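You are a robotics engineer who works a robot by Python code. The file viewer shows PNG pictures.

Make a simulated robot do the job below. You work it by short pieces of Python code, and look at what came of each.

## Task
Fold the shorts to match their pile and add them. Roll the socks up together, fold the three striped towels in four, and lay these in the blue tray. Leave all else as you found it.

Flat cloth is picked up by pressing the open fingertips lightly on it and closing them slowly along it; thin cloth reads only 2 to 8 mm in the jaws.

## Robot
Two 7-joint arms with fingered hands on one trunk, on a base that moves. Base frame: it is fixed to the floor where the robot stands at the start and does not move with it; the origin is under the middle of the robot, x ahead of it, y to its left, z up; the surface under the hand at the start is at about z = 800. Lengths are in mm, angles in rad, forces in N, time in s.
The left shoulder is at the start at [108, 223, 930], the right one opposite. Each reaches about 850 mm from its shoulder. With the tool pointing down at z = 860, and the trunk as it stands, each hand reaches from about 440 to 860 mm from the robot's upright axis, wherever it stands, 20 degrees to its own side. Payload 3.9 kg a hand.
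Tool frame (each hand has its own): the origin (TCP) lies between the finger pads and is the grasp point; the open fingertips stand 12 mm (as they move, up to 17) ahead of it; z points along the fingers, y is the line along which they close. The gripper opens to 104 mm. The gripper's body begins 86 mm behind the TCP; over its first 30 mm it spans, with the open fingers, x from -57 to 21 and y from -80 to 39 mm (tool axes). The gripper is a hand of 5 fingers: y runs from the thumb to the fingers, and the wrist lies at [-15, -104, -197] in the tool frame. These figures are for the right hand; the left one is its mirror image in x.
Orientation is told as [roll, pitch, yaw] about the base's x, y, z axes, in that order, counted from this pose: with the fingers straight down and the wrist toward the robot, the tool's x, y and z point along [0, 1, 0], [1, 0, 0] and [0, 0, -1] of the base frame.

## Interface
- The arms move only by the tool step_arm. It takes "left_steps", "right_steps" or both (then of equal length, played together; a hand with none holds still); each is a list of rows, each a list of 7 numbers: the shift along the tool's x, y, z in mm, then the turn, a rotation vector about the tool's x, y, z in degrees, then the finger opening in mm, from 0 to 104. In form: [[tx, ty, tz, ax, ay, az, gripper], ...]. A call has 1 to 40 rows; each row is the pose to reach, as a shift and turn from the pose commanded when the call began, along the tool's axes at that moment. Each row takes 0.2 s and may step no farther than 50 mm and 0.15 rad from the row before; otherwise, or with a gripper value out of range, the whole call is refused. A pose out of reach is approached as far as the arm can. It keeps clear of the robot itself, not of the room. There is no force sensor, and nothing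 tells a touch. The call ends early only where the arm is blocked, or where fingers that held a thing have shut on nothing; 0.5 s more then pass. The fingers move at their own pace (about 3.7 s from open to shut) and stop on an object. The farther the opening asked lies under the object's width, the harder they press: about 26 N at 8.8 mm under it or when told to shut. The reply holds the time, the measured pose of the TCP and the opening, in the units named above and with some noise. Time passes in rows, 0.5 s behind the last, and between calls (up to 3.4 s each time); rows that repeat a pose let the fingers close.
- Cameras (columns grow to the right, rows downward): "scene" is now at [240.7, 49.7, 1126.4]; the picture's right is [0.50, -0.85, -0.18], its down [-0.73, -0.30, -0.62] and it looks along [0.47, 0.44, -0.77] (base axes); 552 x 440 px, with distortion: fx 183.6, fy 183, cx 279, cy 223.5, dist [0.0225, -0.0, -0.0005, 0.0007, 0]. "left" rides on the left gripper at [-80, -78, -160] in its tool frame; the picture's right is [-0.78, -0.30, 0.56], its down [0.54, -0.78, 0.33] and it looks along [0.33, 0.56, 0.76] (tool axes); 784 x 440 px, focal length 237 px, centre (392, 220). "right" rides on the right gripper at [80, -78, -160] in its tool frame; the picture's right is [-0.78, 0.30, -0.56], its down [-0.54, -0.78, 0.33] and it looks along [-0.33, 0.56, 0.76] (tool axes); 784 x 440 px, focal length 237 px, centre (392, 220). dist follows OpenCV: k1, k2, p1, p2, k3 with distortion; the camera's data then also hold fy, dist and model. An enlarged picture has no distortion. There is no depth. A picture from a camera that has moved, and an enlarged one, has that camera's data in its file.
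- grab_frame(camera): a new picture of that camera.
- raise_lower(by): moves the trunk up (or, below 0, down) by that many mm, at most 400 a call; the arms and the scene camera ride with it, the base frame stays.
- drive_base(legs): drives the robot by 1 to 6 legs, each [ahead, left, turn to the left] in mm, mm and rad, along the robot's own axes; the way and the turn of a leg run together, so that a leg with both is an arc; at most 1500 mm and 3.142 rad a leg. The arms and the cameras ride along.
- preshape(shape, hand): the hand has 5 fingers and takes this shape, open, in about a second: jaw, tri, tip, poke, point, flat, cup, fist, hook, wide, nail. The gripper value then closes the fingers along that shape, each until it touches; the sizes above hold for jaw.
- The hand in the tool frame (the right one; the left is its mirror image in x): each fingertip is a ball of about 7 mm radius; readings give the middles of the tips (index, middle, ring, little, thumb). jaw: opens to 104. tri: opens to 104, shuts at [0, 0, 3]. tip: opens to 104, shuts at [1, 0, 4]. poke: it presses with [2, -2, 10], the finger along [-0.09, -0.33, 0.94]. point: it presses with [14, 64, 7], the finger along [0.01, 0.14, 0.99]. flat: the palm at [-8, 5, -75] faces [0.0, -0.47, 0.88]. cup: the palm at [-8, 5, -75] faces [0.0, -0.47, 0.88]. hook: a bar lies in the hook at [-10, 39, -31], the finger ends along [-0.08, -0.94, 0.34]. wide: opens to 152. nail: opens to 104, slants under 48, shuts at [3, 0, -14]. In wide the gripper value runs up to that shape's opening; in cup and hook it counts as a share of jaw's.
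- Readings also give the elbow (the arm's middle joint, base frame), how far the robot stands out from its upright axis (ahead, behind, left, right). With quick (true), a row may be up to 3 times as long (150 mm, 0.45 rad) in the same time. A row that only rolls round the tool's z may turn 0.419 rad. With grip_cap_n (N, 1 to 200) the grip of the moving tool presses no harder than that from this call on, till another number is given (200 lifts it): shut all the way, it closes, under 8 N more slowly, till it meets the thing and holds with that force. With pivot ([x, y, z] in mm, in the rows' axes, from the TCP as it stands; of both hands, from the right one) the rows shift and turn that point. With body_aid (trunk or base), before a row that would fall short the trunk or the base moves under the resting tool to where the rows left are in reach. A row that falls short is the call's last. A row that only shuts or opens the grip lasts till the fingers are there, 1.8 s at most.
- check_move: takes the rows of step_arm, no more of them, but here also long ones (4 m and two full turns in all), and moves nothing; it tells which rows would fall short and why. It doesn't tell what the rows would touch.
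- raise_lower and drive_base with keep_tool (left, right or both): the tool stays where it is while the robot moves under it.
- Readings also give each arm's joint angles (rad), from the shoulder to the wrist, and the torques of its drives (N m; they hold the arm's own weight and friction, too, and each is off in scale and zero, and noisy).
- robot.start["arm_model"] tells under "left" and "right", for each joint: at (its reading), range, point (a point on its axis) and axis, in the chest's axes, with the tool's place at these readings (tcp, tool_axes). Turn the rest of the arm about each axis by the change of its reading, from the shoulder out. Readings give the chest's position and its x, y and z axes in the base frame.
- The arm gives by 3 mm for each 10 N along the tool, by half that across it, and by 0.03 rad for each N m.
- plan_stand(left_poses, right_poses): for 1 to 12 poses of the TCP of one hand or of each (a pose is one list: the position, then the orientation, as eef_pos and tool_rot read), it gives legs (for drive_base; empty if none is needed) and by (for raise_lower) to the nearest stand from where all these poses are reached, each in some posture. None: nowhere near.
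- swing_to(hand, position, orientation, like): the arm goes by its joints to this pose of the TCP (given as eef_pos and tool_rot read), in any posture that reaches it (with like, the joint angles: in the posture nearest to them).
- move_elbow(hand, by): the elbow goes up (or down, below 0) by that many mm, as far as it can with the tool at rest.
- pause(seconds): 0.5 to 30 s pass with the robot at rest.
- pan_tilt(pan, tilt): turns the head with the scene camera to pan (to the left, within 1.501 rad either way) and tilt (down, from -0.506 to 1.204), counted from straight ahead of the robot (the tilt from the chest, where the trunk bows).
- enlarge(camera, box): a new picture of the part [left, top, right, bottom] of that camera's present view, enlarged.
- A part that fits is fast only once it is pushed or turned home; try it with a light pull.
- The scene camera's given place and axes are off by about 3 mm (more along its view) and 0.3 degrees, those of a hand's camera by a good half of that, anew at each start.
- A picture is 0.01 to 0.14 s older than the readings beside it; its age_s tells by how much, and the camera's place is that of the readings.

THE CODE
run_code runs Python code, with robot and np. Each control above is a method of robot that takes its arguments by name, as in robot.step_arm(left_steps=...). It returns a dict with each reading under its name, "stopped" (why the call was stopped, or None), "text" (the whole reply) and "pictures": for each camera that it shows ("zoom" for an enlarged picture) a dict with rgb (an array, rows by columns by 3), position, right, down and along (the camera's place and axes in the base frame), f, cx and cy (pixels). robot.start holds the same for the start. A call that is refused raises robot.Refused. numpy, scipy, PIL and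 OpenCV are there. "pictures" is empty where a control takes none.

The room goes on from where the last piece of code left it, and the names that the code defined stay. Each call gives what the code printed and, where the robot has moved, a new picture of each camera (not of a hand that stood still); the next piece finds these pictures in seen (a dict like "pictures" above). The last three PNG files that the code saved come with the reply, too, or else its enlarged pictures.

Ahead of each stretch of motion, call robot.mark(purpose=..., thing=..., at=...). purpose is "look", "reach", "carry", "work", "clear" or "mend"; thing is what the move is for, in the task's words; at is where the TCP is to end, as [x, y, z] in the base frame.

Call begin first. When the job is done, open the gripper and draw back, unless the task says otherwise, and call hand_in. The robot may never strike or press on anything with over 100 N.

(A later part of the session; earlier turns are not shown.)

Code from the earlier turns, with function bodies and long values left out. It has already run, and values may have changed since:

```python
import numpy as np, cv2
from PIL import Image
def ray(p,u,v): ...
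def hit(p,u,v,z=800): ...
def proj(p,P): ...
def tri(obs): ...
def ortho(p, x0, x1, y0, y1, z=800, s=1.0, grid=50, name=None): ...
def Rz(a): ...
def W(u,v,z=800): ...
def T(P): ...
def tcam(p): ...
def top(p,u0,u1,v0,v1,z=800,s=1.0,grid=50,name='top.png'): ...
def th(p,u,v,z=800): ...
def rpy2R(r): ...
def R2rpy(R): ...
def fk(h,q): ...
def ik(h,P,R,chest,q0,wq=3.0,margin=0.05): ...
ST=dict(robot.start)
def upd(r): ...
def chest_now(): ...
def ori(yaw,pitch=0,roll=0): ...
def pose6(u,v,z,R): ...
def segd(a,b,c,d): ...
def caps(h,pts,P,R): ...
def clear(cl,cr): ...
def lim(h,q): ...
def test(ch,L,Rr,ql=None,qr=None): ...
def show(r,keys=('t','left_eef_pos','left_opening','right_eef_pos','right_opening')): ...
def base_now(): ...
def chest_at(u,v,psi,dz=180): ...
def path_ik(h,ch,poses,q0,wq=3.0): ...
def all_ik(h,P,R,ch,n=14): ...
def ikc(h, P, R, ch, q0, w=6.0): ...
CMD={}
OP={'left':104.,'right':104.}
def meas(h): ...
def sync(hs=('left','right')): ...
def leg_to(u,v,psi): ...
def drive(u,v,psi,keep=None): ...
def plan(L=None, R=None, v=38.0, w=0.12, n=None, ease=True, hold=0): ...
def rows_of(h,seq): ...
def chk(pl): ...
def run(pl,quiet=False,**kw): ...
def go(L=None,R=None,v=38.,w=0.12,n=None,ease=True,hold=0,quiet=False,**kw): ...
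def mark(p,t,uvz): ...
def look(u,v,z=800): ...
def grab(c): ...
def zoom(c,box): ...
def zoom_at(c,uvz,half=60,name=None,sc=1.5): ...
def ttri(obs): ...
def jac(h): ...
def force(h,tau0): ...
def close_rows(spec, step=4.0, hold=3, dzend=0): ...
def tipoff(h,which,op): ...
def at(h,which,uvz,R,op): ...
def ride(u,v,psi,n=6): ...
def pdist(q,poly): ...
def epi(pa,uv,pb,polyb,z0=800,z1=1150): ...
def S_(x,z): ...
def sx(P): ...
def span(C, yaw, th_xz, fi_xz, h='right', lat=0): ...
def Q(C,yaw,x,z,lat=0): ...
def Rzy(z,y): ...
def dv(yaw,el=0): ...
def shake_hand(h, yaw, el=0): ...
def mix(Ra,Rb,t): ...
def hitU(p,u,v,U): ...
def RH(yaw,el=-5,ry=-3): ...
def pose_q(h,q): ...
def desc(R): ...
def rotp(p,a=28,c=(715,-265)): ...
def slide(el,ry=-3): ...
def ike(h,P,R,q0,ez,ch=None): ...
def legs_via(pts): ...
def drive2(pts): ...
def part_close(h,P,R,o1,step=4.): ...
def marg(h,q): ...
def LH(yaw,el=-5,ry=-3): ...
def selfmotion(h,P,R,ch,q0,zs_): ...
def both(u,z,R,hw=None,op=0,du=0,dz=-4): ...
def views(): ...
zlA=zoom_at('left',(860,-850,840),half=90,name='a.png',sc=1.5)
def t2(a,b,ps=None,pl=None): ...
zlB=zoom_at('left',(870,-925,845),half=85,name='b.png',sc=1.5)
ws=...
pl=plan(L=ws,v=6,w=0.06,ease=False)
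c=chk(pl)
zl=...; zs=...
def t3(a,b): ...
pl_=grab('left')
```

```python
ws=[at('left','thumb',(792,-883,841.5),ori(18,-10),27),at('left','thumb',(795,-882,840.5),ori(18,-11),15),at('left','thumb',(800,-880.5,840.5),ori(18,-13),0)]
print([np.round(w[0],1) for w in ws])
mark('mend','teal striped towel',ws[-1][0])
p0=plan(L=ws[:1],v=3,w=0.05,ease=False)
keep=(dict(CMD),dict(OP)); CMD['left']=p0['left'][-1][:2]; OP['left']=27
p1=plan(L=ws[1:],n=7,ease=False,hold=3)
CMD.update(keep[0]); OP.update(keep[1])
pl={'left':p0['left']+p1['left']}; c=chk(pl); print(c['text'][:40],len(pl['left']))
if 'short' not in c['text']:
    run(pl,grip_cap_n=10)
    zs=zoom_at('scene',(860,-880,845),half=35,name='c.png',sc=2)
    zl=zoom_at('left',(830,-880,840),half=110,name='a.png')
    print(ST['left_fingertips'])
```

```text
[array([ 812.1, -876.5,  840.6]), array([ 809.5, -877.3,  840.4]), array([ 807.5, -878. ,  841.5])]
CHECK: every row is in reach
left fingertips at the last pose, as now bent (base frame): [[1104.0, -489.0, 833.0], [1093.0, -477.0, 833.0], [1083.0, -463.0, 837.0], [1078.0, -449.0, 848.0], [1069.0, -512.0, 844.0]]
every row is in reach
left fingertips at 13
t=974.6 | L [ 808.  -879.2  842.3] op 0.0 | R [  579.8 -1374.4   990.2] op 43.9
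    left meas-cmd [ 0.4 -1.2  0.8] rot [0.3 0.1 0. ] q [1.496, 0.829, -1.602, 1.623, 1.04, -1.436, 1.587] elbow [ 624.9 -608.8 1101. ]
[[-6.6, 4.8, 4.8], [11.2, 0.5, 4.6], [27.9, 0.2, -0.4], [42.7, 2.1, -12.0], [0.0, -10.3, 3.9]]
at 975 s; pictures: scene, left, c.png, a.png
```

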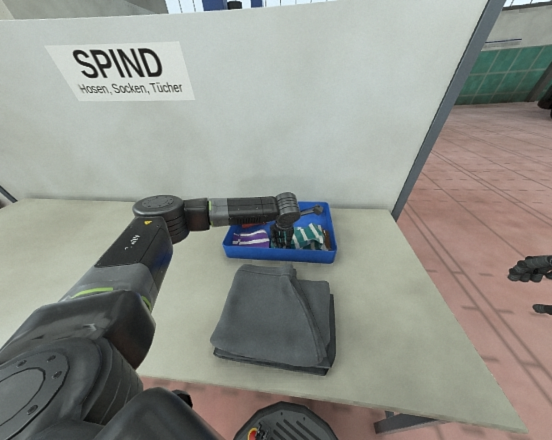

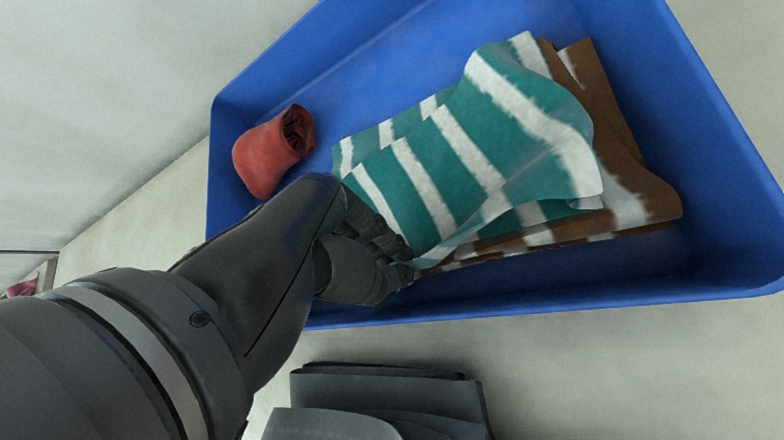

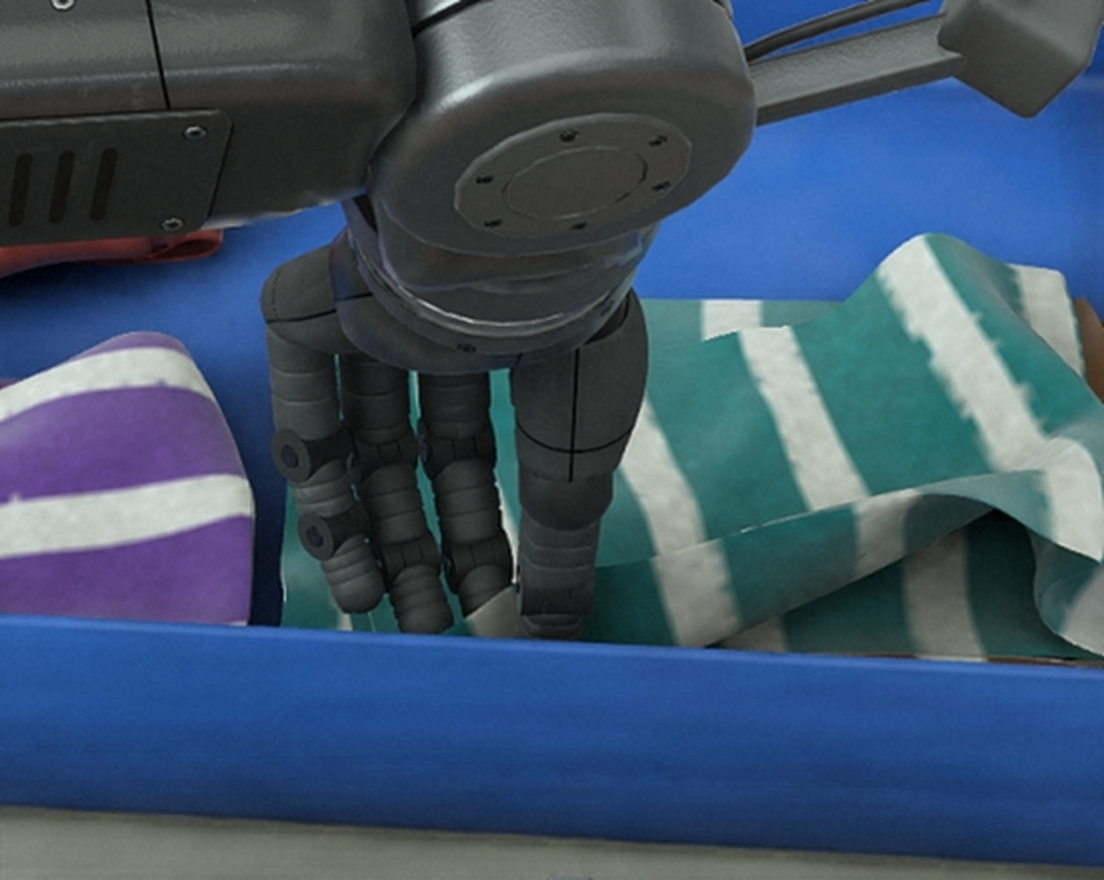

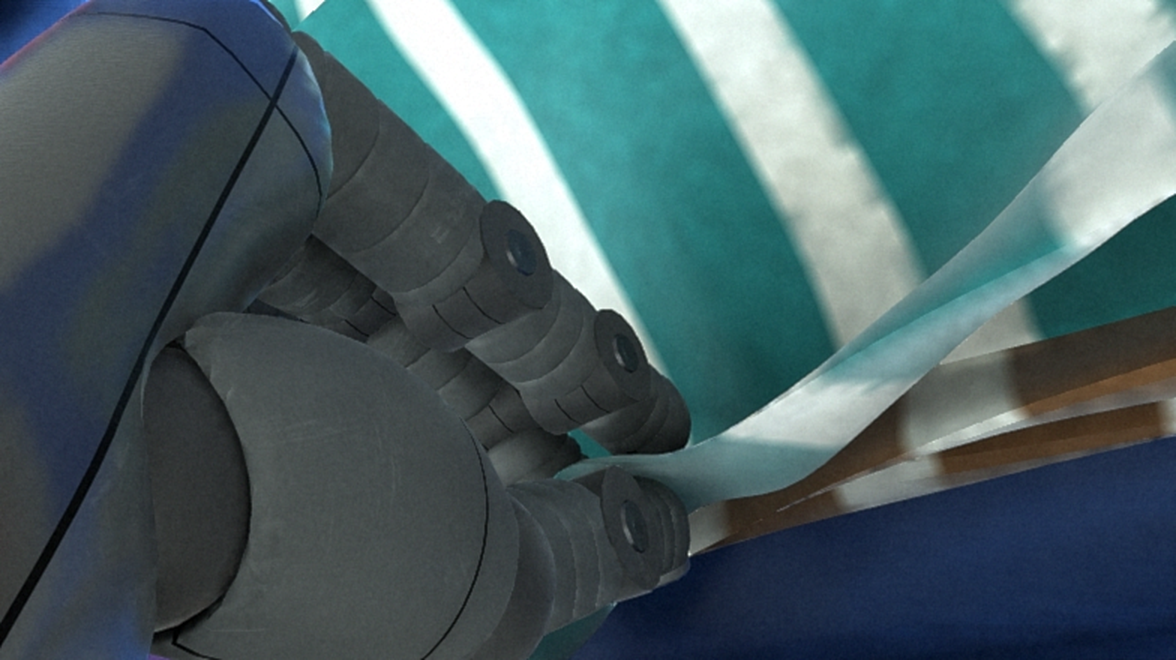

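```python
ws=[((812,-877,868),ori(15,-6),0),((835,-876,893),ori(10,6),0),((880,-878,900),ori(4,16),0)]
mark('mend','teal striped towel',ws[-1][0])
pl=plan(L=ws,v=9,w=0.07); c=chk(pl); print(c['text'][:40],len(pl['left']))
if 'short' not in c['text']:
    run(pl)
    zs=zoom_at('scene',(890,-890,850),half=42,name='c.png',sc=2)
    zl=zoom_at('left',(900,-880,840),half=190,name='a.png')
    print(ST['left_fingertips'])
```

```text
CHECK: every row is in reach
left fingertips at the last pose, as now bent (base frame): [[1160.0, -473.0, 897.0], [1149.0, -459.0, 896.0], [1139.0, -445.0, 900.0], [1131.0, -432.0, 913.0], [1144.0, -473.0, 894.0]]
every row is in reach
left fingertips at 15
t=978.5 | L [ 880. -879.  901.] op 0.0 | R [  579.8 -1374.2   990.3] op 43.9
    left meas-cmd [ 0. -1.  1.] rot [ 0.1 -0.2  0.1] q [1.559, 0.88, -1.689, 1.74, 0.538, -1.299, 1.583] elbow [ 620.  -594.7 1115. ]
[[-7.3, 4.1, 5.1], [10.2, 1.9, 4.7], [27.9, 0.2, -0.4], [42.7, 2.1, -12.0], [1.2, -9.4, 3.6]]
at 979 s; pictures: scene, left, c.png, a.png
```

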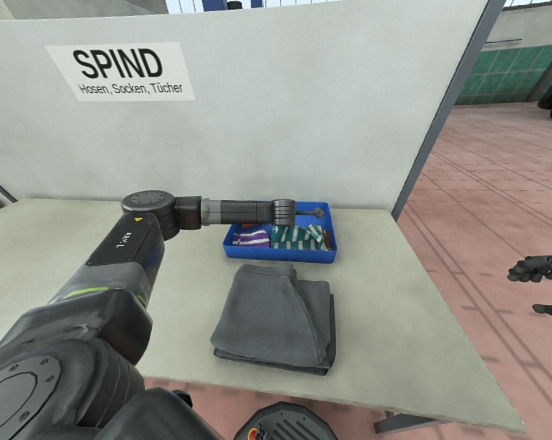

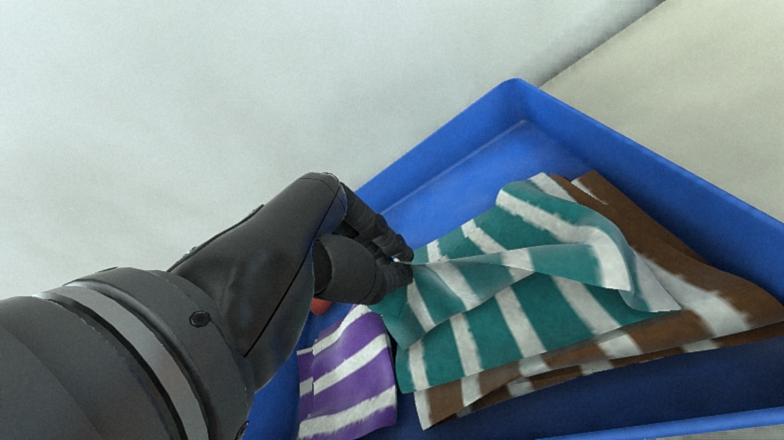

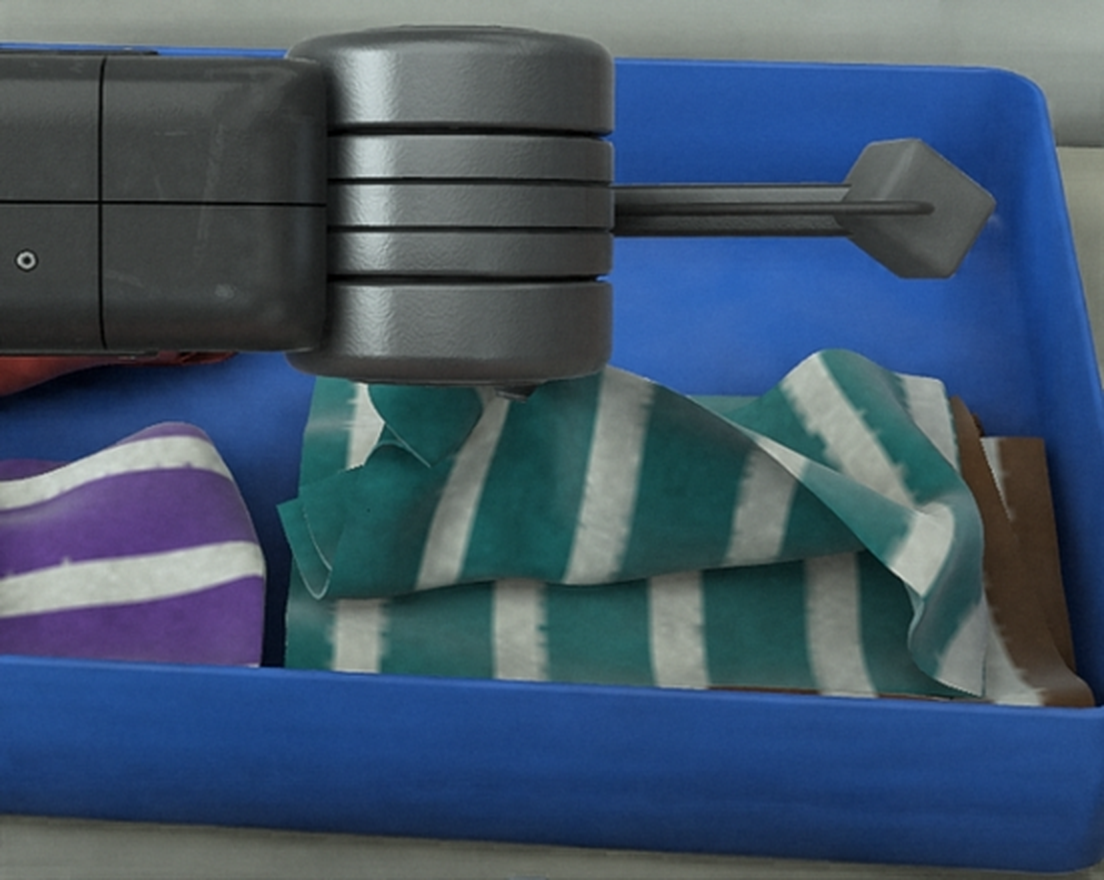

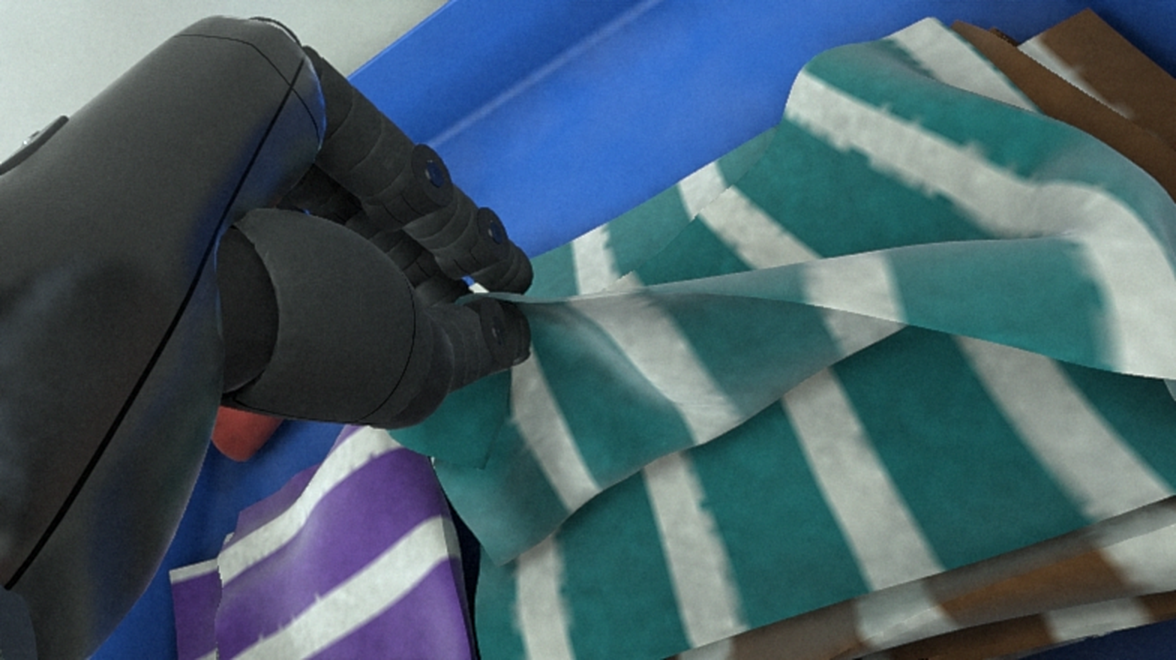

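```python
ws=[((912,-877,884),ori(2,2),0),((934,-876,860),ori(0,-12),0),((942,-876,846),ori(0,-18),0)]
mark('mend','teal striped towel',ws[-1][0])
pl=plan(L=ws,v=9,w=0.08); c=chk(pl); print(c['text'][:40],len(pl['left']))
if 'short' not in c['text']:
    run(pl)
    zs=zoom_at('scene',(890,-890,840),half=42,name='c.png',sc=2)
    zl=zoom_at('left',(890,-880,835),half=190,name='a.png')
    print(ST['left_fingertips'])
```

```text
CHECK: every row is in reach
left fingertips at the last pose, as now bent (base frame): [[1213.0, -449.0, 841.0], [1204.0, -434.0, 841.0], [1198.0, -418.0, 847.0], [1197.0, -402.0, 857.0], [1198.0, -447.0, 846.0]]
every row is in reach
left fingertips at 12
t=981.5 | L [ 941.5 -877.3  846.4] op 0.0 | R [  579.6 -1374.3   990.3] op 43.9
    left meas-cmd [-0.5 -1.3  0.4] rot [ 0.  -0.  -0.2] q [1.511, 0.534, -1.534, 0.737, 1.316, -1.201, 0.661] elbow [ 644.6 -703.8 1099. ]
[[-7.3, 4.1, 5.1], [10.7, 2.2, 4.4], [27.9, 0.2, -0.4], [42.7, 2.1, -12.0], [1.2, -9.4, 3.6]]
at 981 s; pictures: scene, left, c.png, a.png
```

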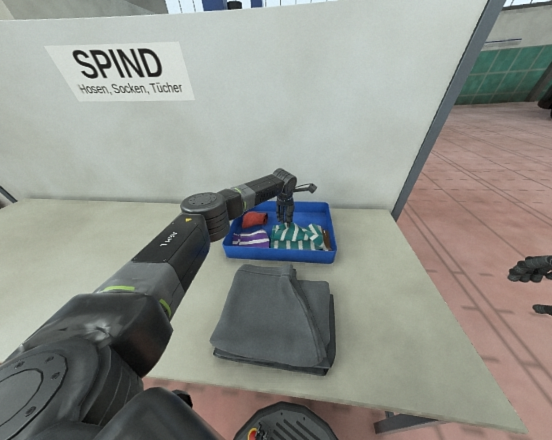

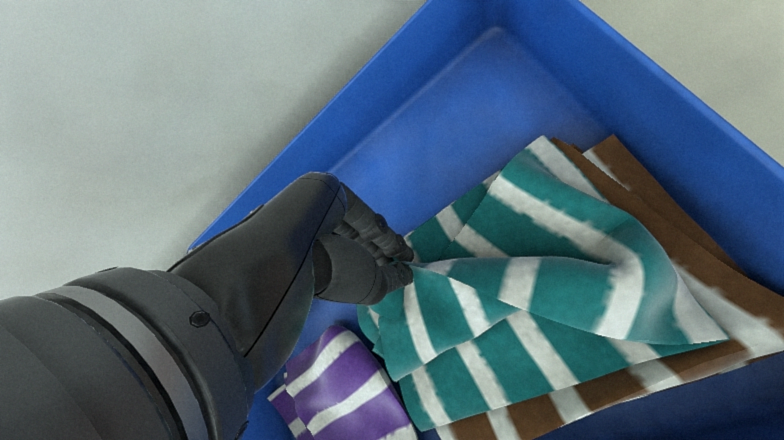

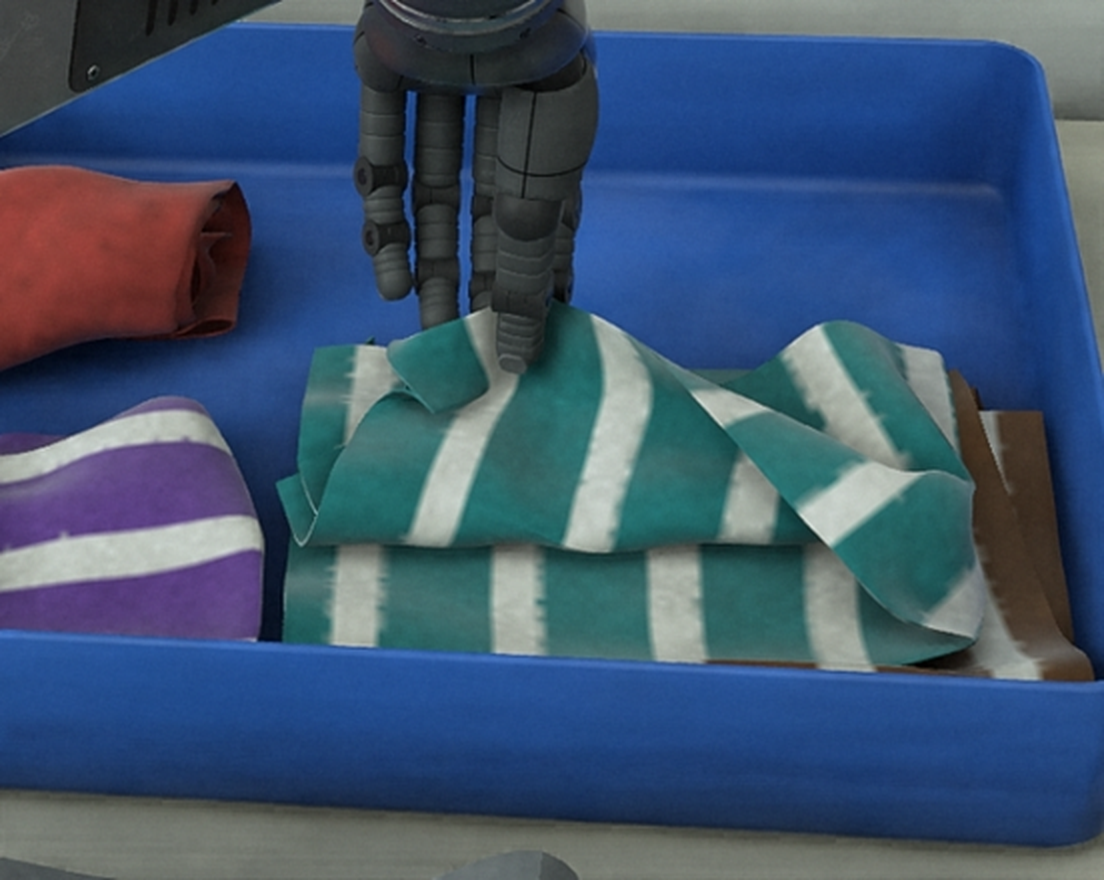

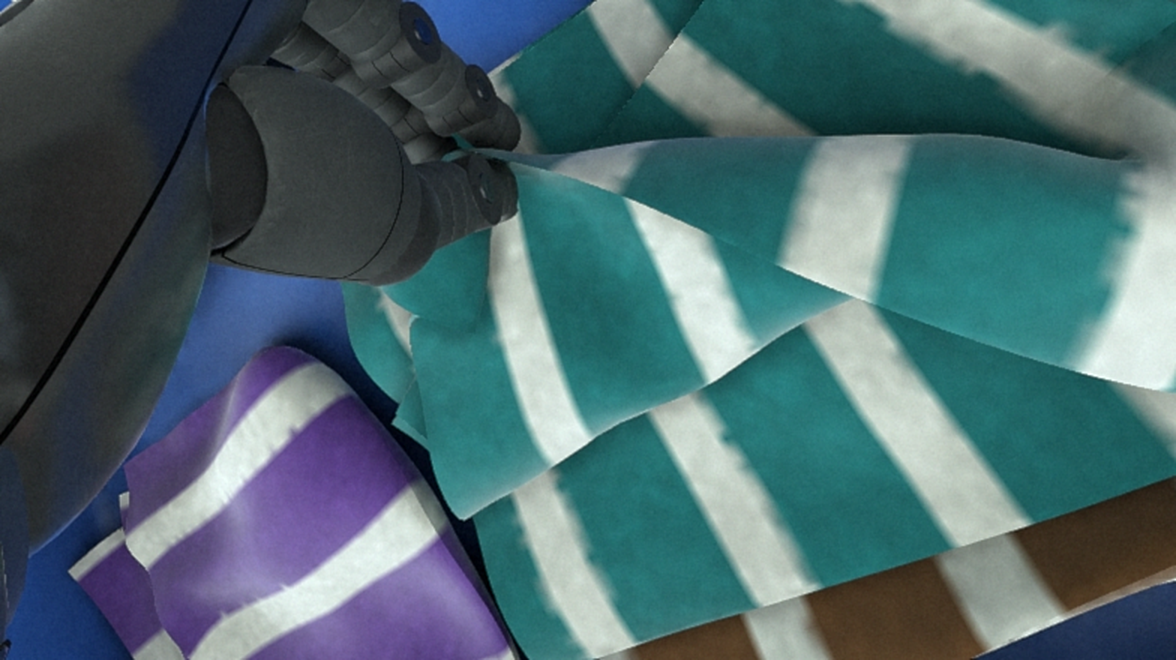

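```python
for k,(a,b) in {'hinge end':((301,547),(465,519)),'F inner':((276,485),(392,423)),'N':((433,414),(474,338)),'lower near st1 r':((378,645),(637,643)),'lower near st2 l':((496,653),(755,608)),'hinge st1 l':((409,544),(550,466)),'hinge st2 l':((562,547),(705,385))}.items(): print(k,*t3(a,b))
for z in (818,822,826):
    print(z,'L2 st1 right by roll',th(zl,548/1.5,472/1.5,z),'| scene',th(zs,384/2,560/2*443/440,z))
top(zs,780,1000,-1050,-760,z=830,s=3.5,name='b.png')
```

```text
hinge end [ 856.8 -811.   819.6] [0.3 0.3]
F inner [ 888.  -798.3  816.7] [0.5 0.5]
N [ 901.5 -850.   838.8] [1. 1.]
lower near st1 r [ 815.8 -841.8  819. ] [2.1 2.1]
lower near st2 l [ 815.8 -876.8  819.2] [1. 1.]
hinge st1 l [ 861.1 -844.5  819.7] [0.3 0.3]
hinge st2 l [ 864.4 -893.7  817.9] [0.6 0.6]
818 L2 st1 right by roll [ 859.5 -841.8  818. ] | scene [ 854.7 -837.5  818. ]
822 L2 st1 right by roll [ 860.6 -844.1  822. ] | scene [ 850.8 -838.1  822. ]
826 L2 st1 right by roll [ 861.7 -846.3  826. ] | scene [ 846.8 -838.7  826. ]
at 981 s; pictures: b.png
```

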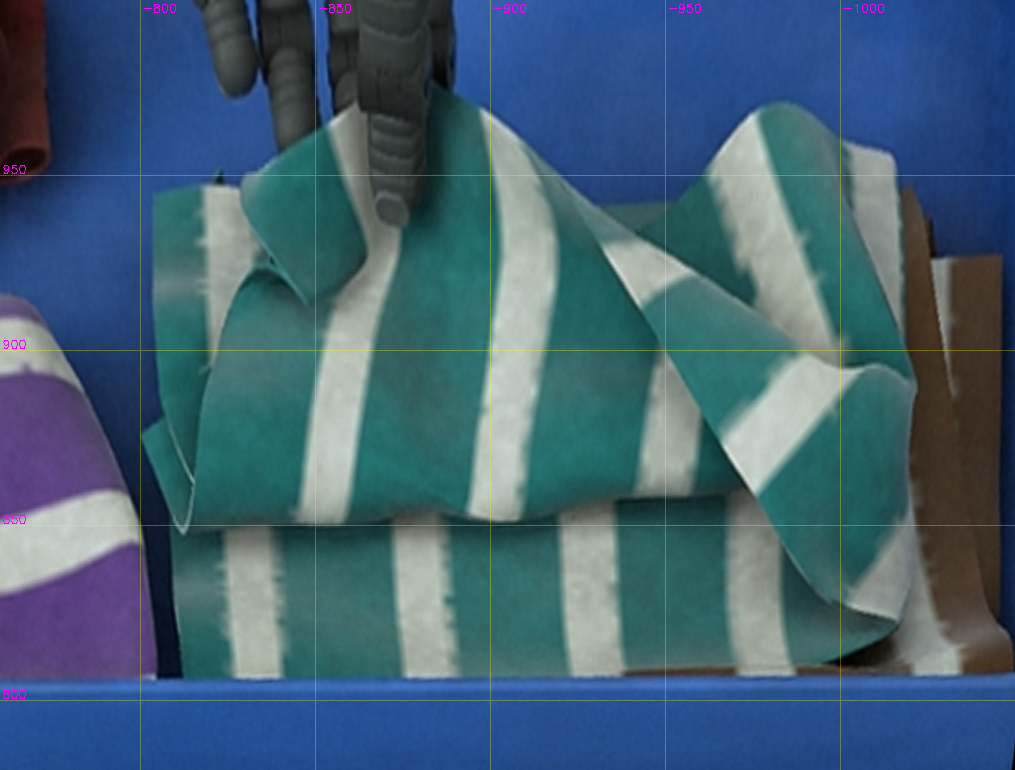

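```python
plf=grab('left')
print('lower near st2 l',ttri([(zlA,903/1.5,150/1.5),(zl,755/1.5,608/1.5)]))
print('lower near corner',ttri([(zlA,998/1.5,645/1.5),(plf,421,431)]))
print('F inner',ttri([(zlA,449/1.5,632/1.5),(zl,392/1.5,423/1.5)]))
print('lower far corner',ttri([(zlA,163/1.5,557/1.5),(zs,314/2,347/2*443/440)]))
zz=zoom('left',[340,290,480,440]); Image.fromarray(zz['rgb']).resize((zz['rgb'].shape[1]*2,zz['rgb'].shape[0]*2),Image.LANCZOS).save('a.png'); print(zz['rgb'].shape)
```

```text
lower near st2 l (array([ 813.1, -877.3,  815.2]), array([1.3, 1.3]))
lower near corner (array([ 813.2, -812.7,  816. ]), array([1.5, 1.5]))
F inner (array([ 891.1, -806.7,  830. ]), array([2.4, 2.4]))
lower far corner (array([ 956. , -803.3,  820. ]), array([1.7, 1.7]))
(440, 784, 3)
at 981 s; pictures: a.png
```

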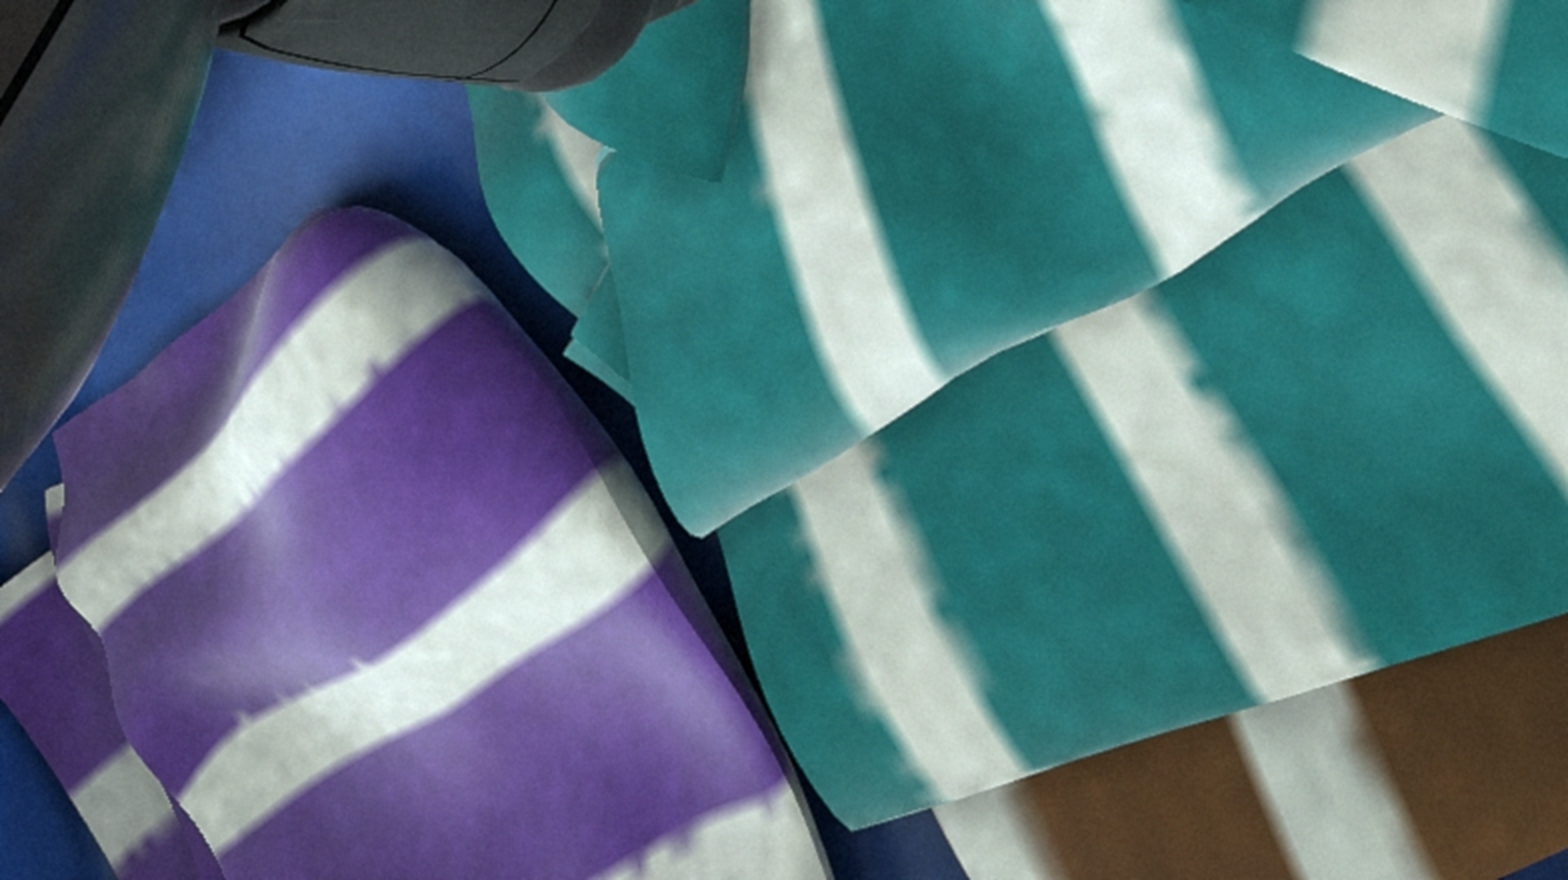

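```python
Ra=ori(0,-18)
t0=np.array(T(CMD['left'][0]))+T(Ra@tipoff('left','thumb',2)); print(t0)
ws1=[at('left','thumb',t0+np.array([0,0,1]),ori(0,-15),12),at('left','thumb',t0+np.array([-1,0,4]),ori(0,-10),30)]
ws2=[at('left','thumb',(926,-874,872),ori(0,0),44),at('left','thumb',(875,-858,872),ori(0,12),54),at('left','thumb',(843,-846,850),ori(0,20),56),at('left','thumb',(842,-845,826.5),ori(0,20),56)]
print([np.round(w[0],1) for w in ws1+ws2])
mark('mend','teal striped towel',ws2[-1][0])
p0=plan(L=ws1,v=3,w=0.05,ease=False,hold=1)
keep=(dict(CMD),dict(OP)); CMD['left']=p0['left'][-1][:2]; OP['left']=30
p1=plan(L=ws2,v=14,w=0.1)
CMD.update(keep[0]); OP.update(keep[1])
pl={'left':p0['left']+p1['left']}; c=chk(pl); print(c['text'][:40],len(pl['left']))
if 'short' not in c['text']:
    run(pl)
    zs=zoom_at('scene',(890,-890,840),half=42,name='c.png',sc=2)
    zl=zoom_at('left',(880,-860,830),half=170,name='a.png')
    print([T(meas('left')[0]+meas('left')[1]@np.array(t)) for t in ST['left_fingertips']])
```

```text
[ 933.1 -876.   846. ]
[array([ 946.8, -876. ,  846.2]), array([ 954.7, -876. ,  848.8]), array([ 955.5, -874. ,  874.8]), array([ 908.2, -858. ,  881.9]), array([ 875.4, -846. ,  864.8]), array([ 874.4, -845. ,  841.3])]
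CHECK: every row is in reach
left fingertips at the last pose, as now bent (base frame): [[1142.0, -446.0, 838.0], [1133.0, -430.0, 838.0], [1123.0, -415.0, 842.0], [1115.0, -402.0, 854.0], [1126.0, -443.0, 835.0]]
every row is in reach
left fingertips at 19
t=985.6 | L [ 874.2 -846.7  841.6] op 54.4 | R [  579.8 -1374.1   990.3] op 43.9
    left meas-cmd [-0.2 -1.7  0.3] rot [0.1 0.  0.2] q [1.421, 0.974, -1.737, 1.782, 0.3, -1.154, 1.682] elbow [ 602.3 -564.5 1089. ]
[array([ 907.8, -852.8,  849.1]), array([ 908.6, -835.5,  849.8]), array([ 907.3, -818.7,  853.5]), array([ 905.4, -803.3,  865.5]), array([ 843. , -847.1,  826.3])]
at 986 s; pictures: scene, left, c.png, a.png
```

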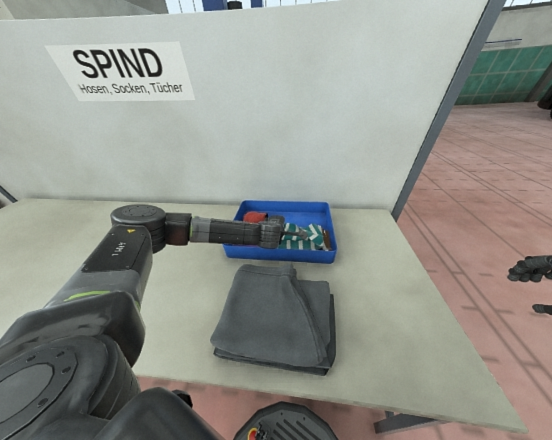

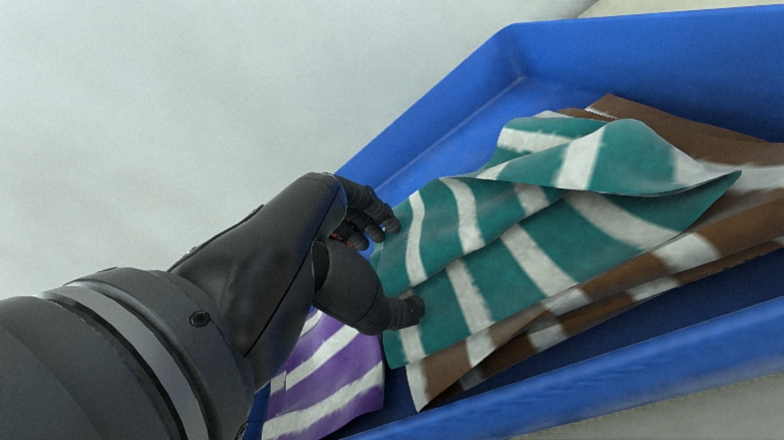

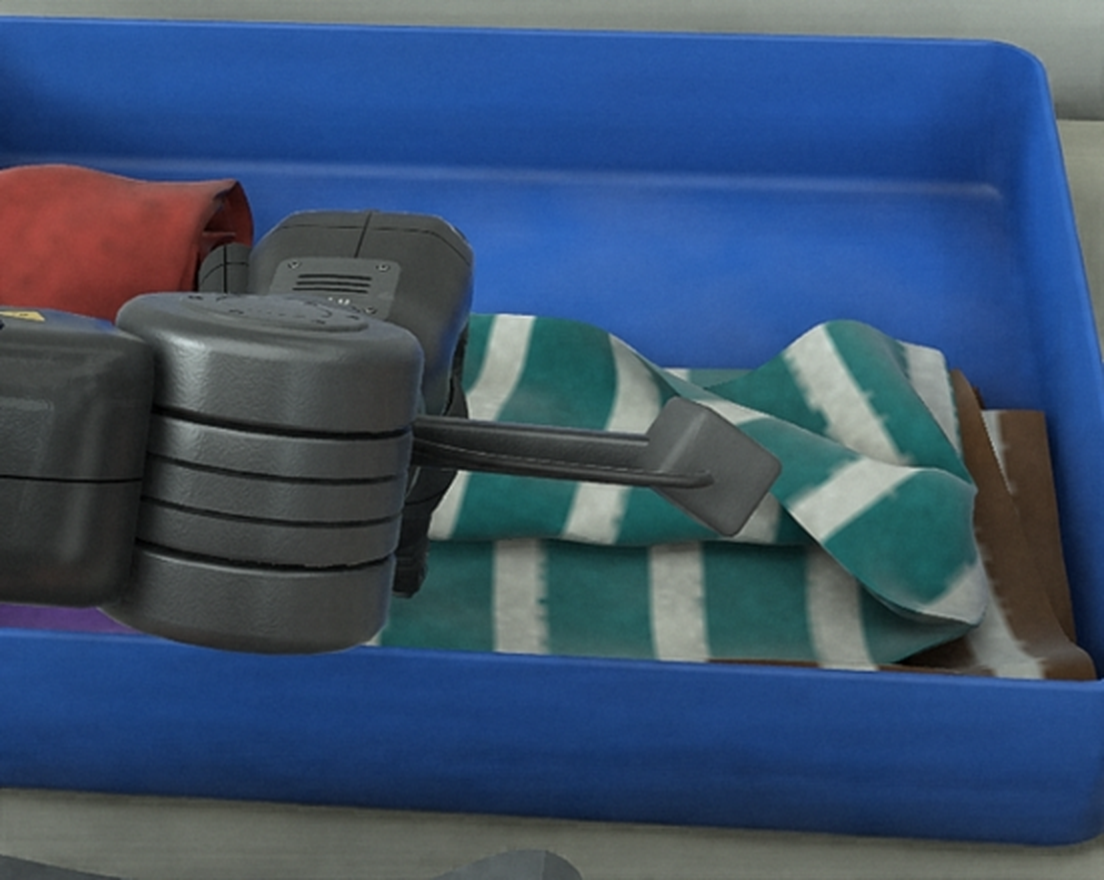

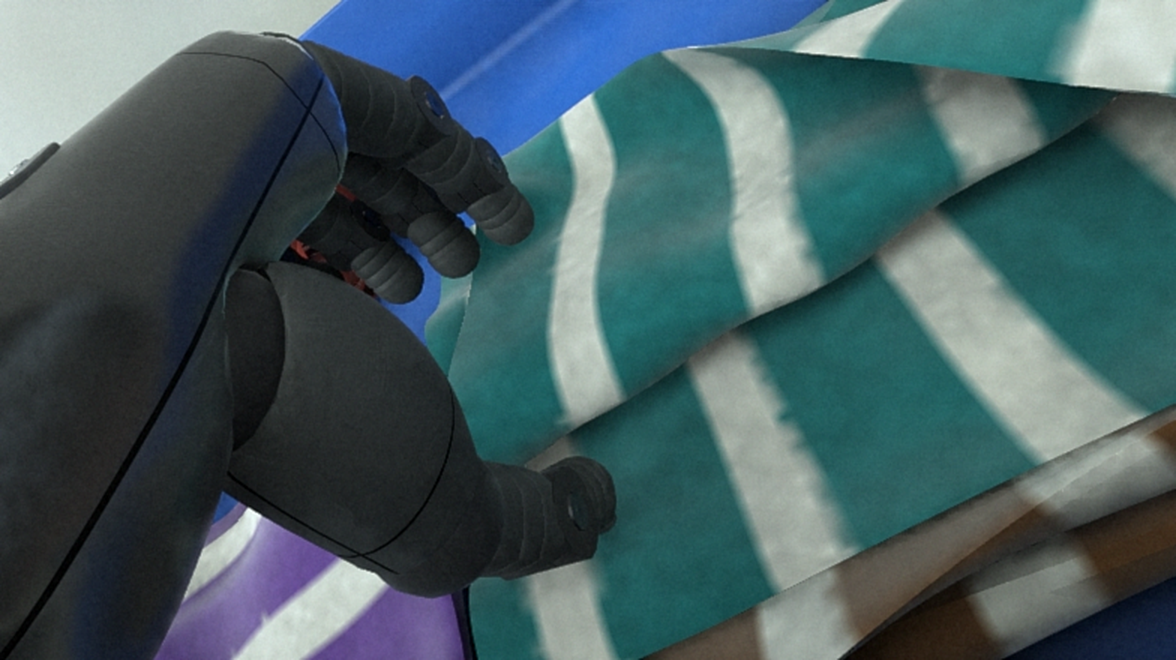

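```python
print('near edge st2 l',ttri([(zz,1262/2,703/2),(zl,775/1.5,593/1.5)]))
print('near edge st2 r',ttri([(zz,1372/2,667/2),(zl,857/1.5,552/1.5)]))
print('nose st1 l',ttri([(zz,873/2,432/2),(zl,566/1.5,430/1.5)]))
print('nose st1 r',ttri([(zz,945/2,378/2),(zl,627/1.5,399/1.5)]))
print('nose st2 l',ttri([(zz,1168/2,278/2),(zl,753/1.5,317/1.5)]))
for z in (812,816,820,824):
    P=hit(zl,690/1.5,362/1.5,z); Q=hit(zl,573/1.5,440/1.5,z); print(z,T(P),np.round(proj(zs,P)[0]*2),T(Q),np.round(proj(zs,Q)[0]*2),np.round(proj(zz,Q)[0]*2))
print('scene: L2 st2 left at x=493, y~560; zz st1 right boundary (875,440)')
```

```text
near edge st2 l (array([ 814.3, -877.6,  816.4]), array([0.1, 0.1]))
near edge st2 r (array([ 815.1, -893.8,  817.2]), array([0.4, 0.4]))
nose st1 l (array([ 862. , -846.4,  823.9]), array([1.4, 1.4]))
nose st1 r (array([ 864.3, -860.6,  821. ]), array([0.1, 0.1]))
nose st2 l (array([ 865.6, -896.3,  823. ]), array([0.8, 0.8]))
812 [ 872.3 -875.   812. ] [508. 544.] [ 868.5 -839.4  812. ] [397. 547.] [831. 373.]
816 [ 869.  -876.3  816. ] [511. 542.] [ 865.3 -841.7  816. ] [403. 545.] [845. 401.]
820 [ 865.8 -877.7  820. ] [515. 540.] [ 862.1 -844.   820. ] [408. 543.] [859. 429.]
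824 [ 862.5 -879.   824. ] [518. 539.] [ 859.  -846.3  824. ] [414. 541.] [874. 460.]
scene: L2 st2 left at x=493, y~560; zz st1 right boundary (875,440)
at 986 s; pictures: none, as the robot has not moved
```

```python
Rk=ori(0,20)
ws=[at('left','thumb',(852,-847,824.3),Rk,56),at('left','thumb',(888,-847,825.3),Rk,56)]
mark('mend','teal striped towel',ws[-1][0])
pl=plan(L=ws,v=6,ease=False); c=chk(pl); print(c['text'][:40],len(pl['left']))
if 'short' not in c['text']:
    run(pl)
    zs=zoom_at('scene',(890,-890,840),half=42,name='c.png',sc=2)
    zl=zoom_at('left',(900,-860,830),half=170,name='a.png')
    print([T(meas('left')[0]+meas('left')[1]@np.array(t)) for t in ST['left_fingertips']])
```

```text
CHECK: every row is in reach
left fingertips at the last pose, as now bent (base frame): [[1210.0, -418.0, 848.0], [1205.0, -402.0, 849.0], [1197.0, -387.0, 853.0], [1189.0, -374.0, 864.0], [1148.0, -438.0, 826.0]]
every row is in reach
left fingertips at 8
t=987.7 | L [ 920.6 -848.1  840.6] op 54.8 | R [  579.8 -1374.2   990.2] op 43.9
    left meas-cmd [ 0.1 -1.1  0.5] rot [0.1 0.  0.2] q [1.445, 0.909, -1.74, 1.588, 0.356, -1.033, 1.62] elbow [ 612.5 -584.  1089. ]
[array([ 954.1, -854.3,  848.1]), array([ 954.9, -837. ,  848.8]), array([ 953.6, -820.2,  852.5]), array([ 951.8, -804.8,  864.5]), array([ 887.5, -848.9,  825. ])]
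at 988 s; pictures: scene, left, c.png, a.png
```

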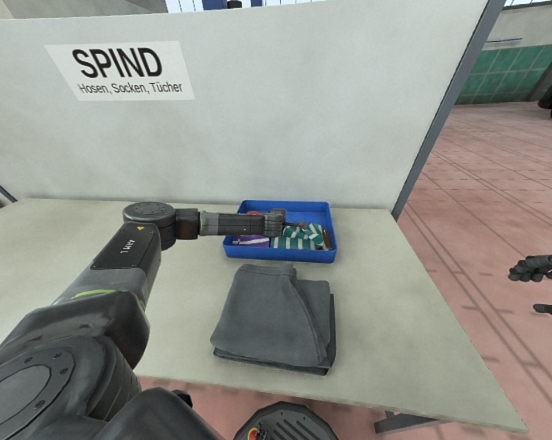

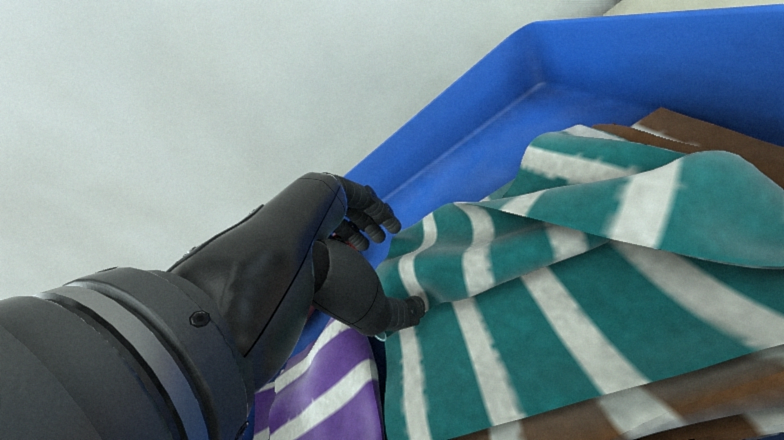

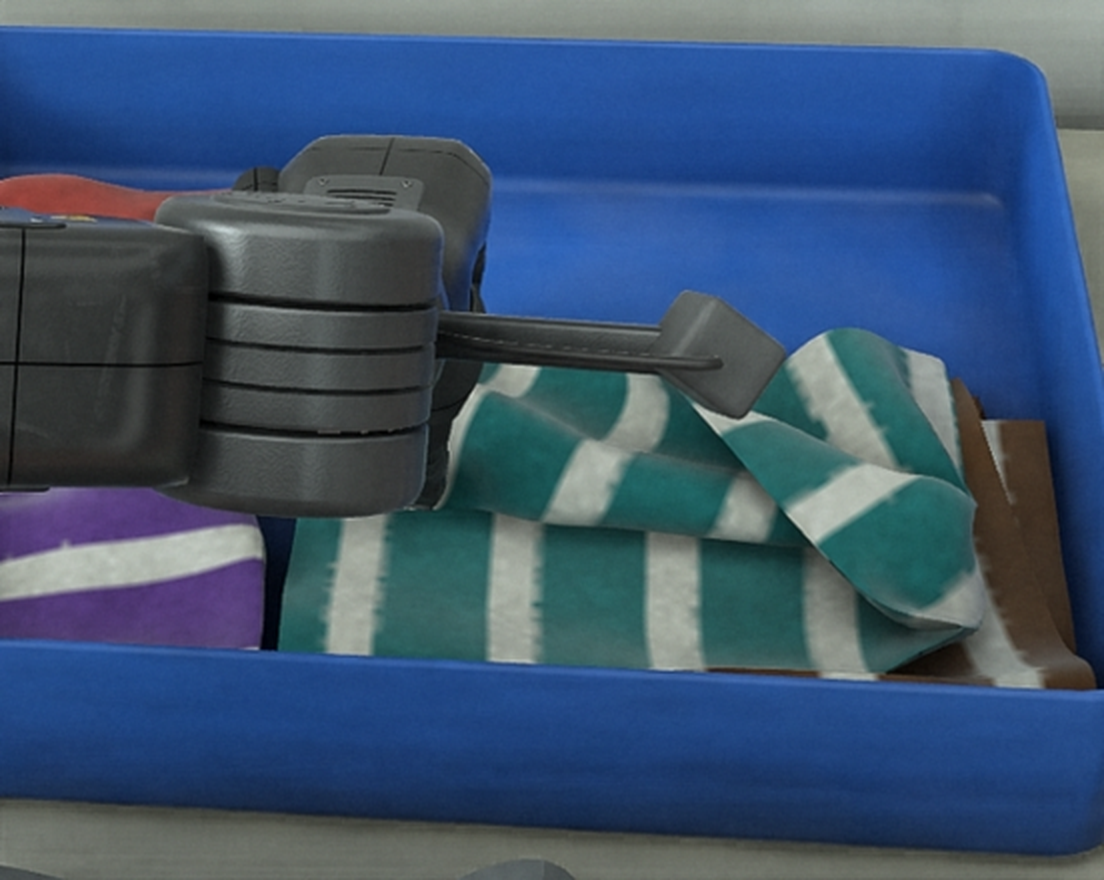

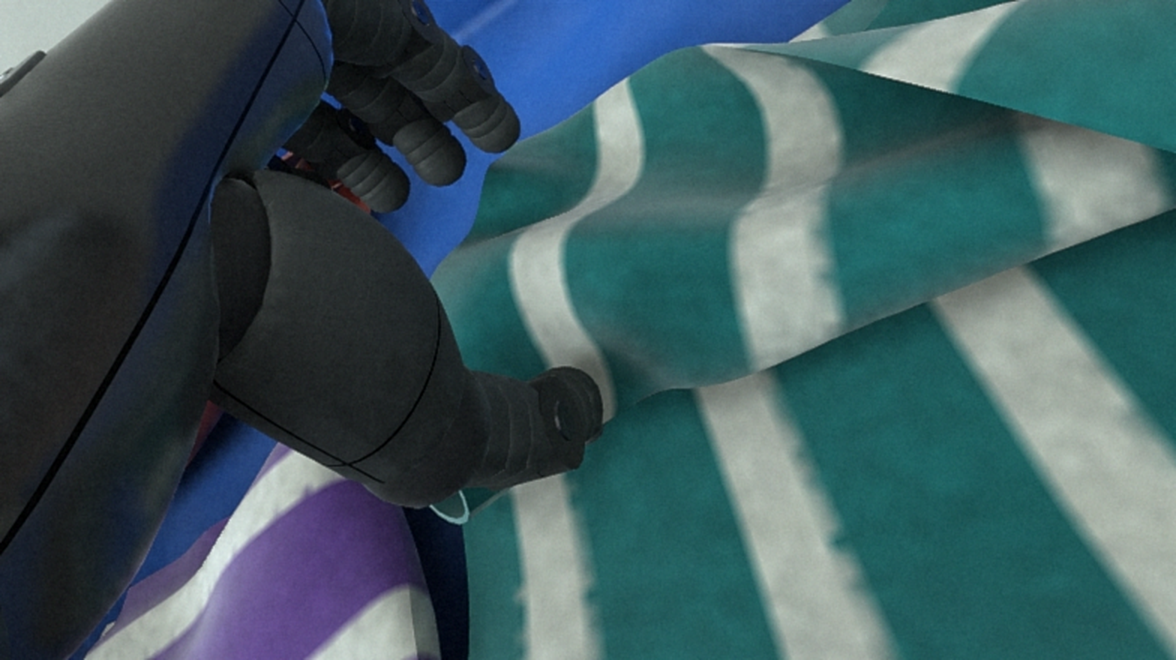

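```python
ws=[at('left','thumb',(905,-847,827.3),Rk,56),at('left','thumb',(924,-847,828),Rk,56)]
mark('mend','teal striped towel',ws[-1][0])
pl=plan(L=ws,v=6,ease=False); c=chk(pl); print(c['text'][:40],len(pl['left']))
if 'short' not in c['text']:
    run(pl)
    zs=zoom_at('scene',(900,-890,840),half=42,name='c.png',sc=2)
    zl=zoom_at('left',(920,-860,830),half=200,name='a.png')
    print([T(meas('left')[0]+meas('left')[1]@np.array(t)) for t in ST['left_fingertips']])
```

```text
CHECK: every row is in reach
left fingertips at the last pose, as now bent (base frame): [[1244.0, -404.0, 851.0], [1238.0, -388.0, 851.0], [1230.0, -373.0, 855.0], [1222.0, -360.0, 867.0], [1180.0, -424.0, 828.0]]
every row is in reach
left fingertips at 7
t=989.6 | L [ 956.7 -848.4  843.7] op 55.0 | R [  579.8 -1374.2   990.8] op 43.9
    left meas-cmd [ 0.3 -1.4  0.9] rot [0.1 0.  0.2] q [1.461, 0.852, -1.744, 1.424, 0.408, -0.935, 1.56] elbow [ 620.4 -601.4 1092. ]
[array([ 990.3, -854.5,  851.2]), array([ 991. , -837.2,  851.9]), array([ 989.8, -820.4,  855.6]), array([ 987.9, -805. ,  867.6]), array([ 923.6, -849.1,  828.1])]
at 990 s; pictures: scene, left, c.png, a.png
```

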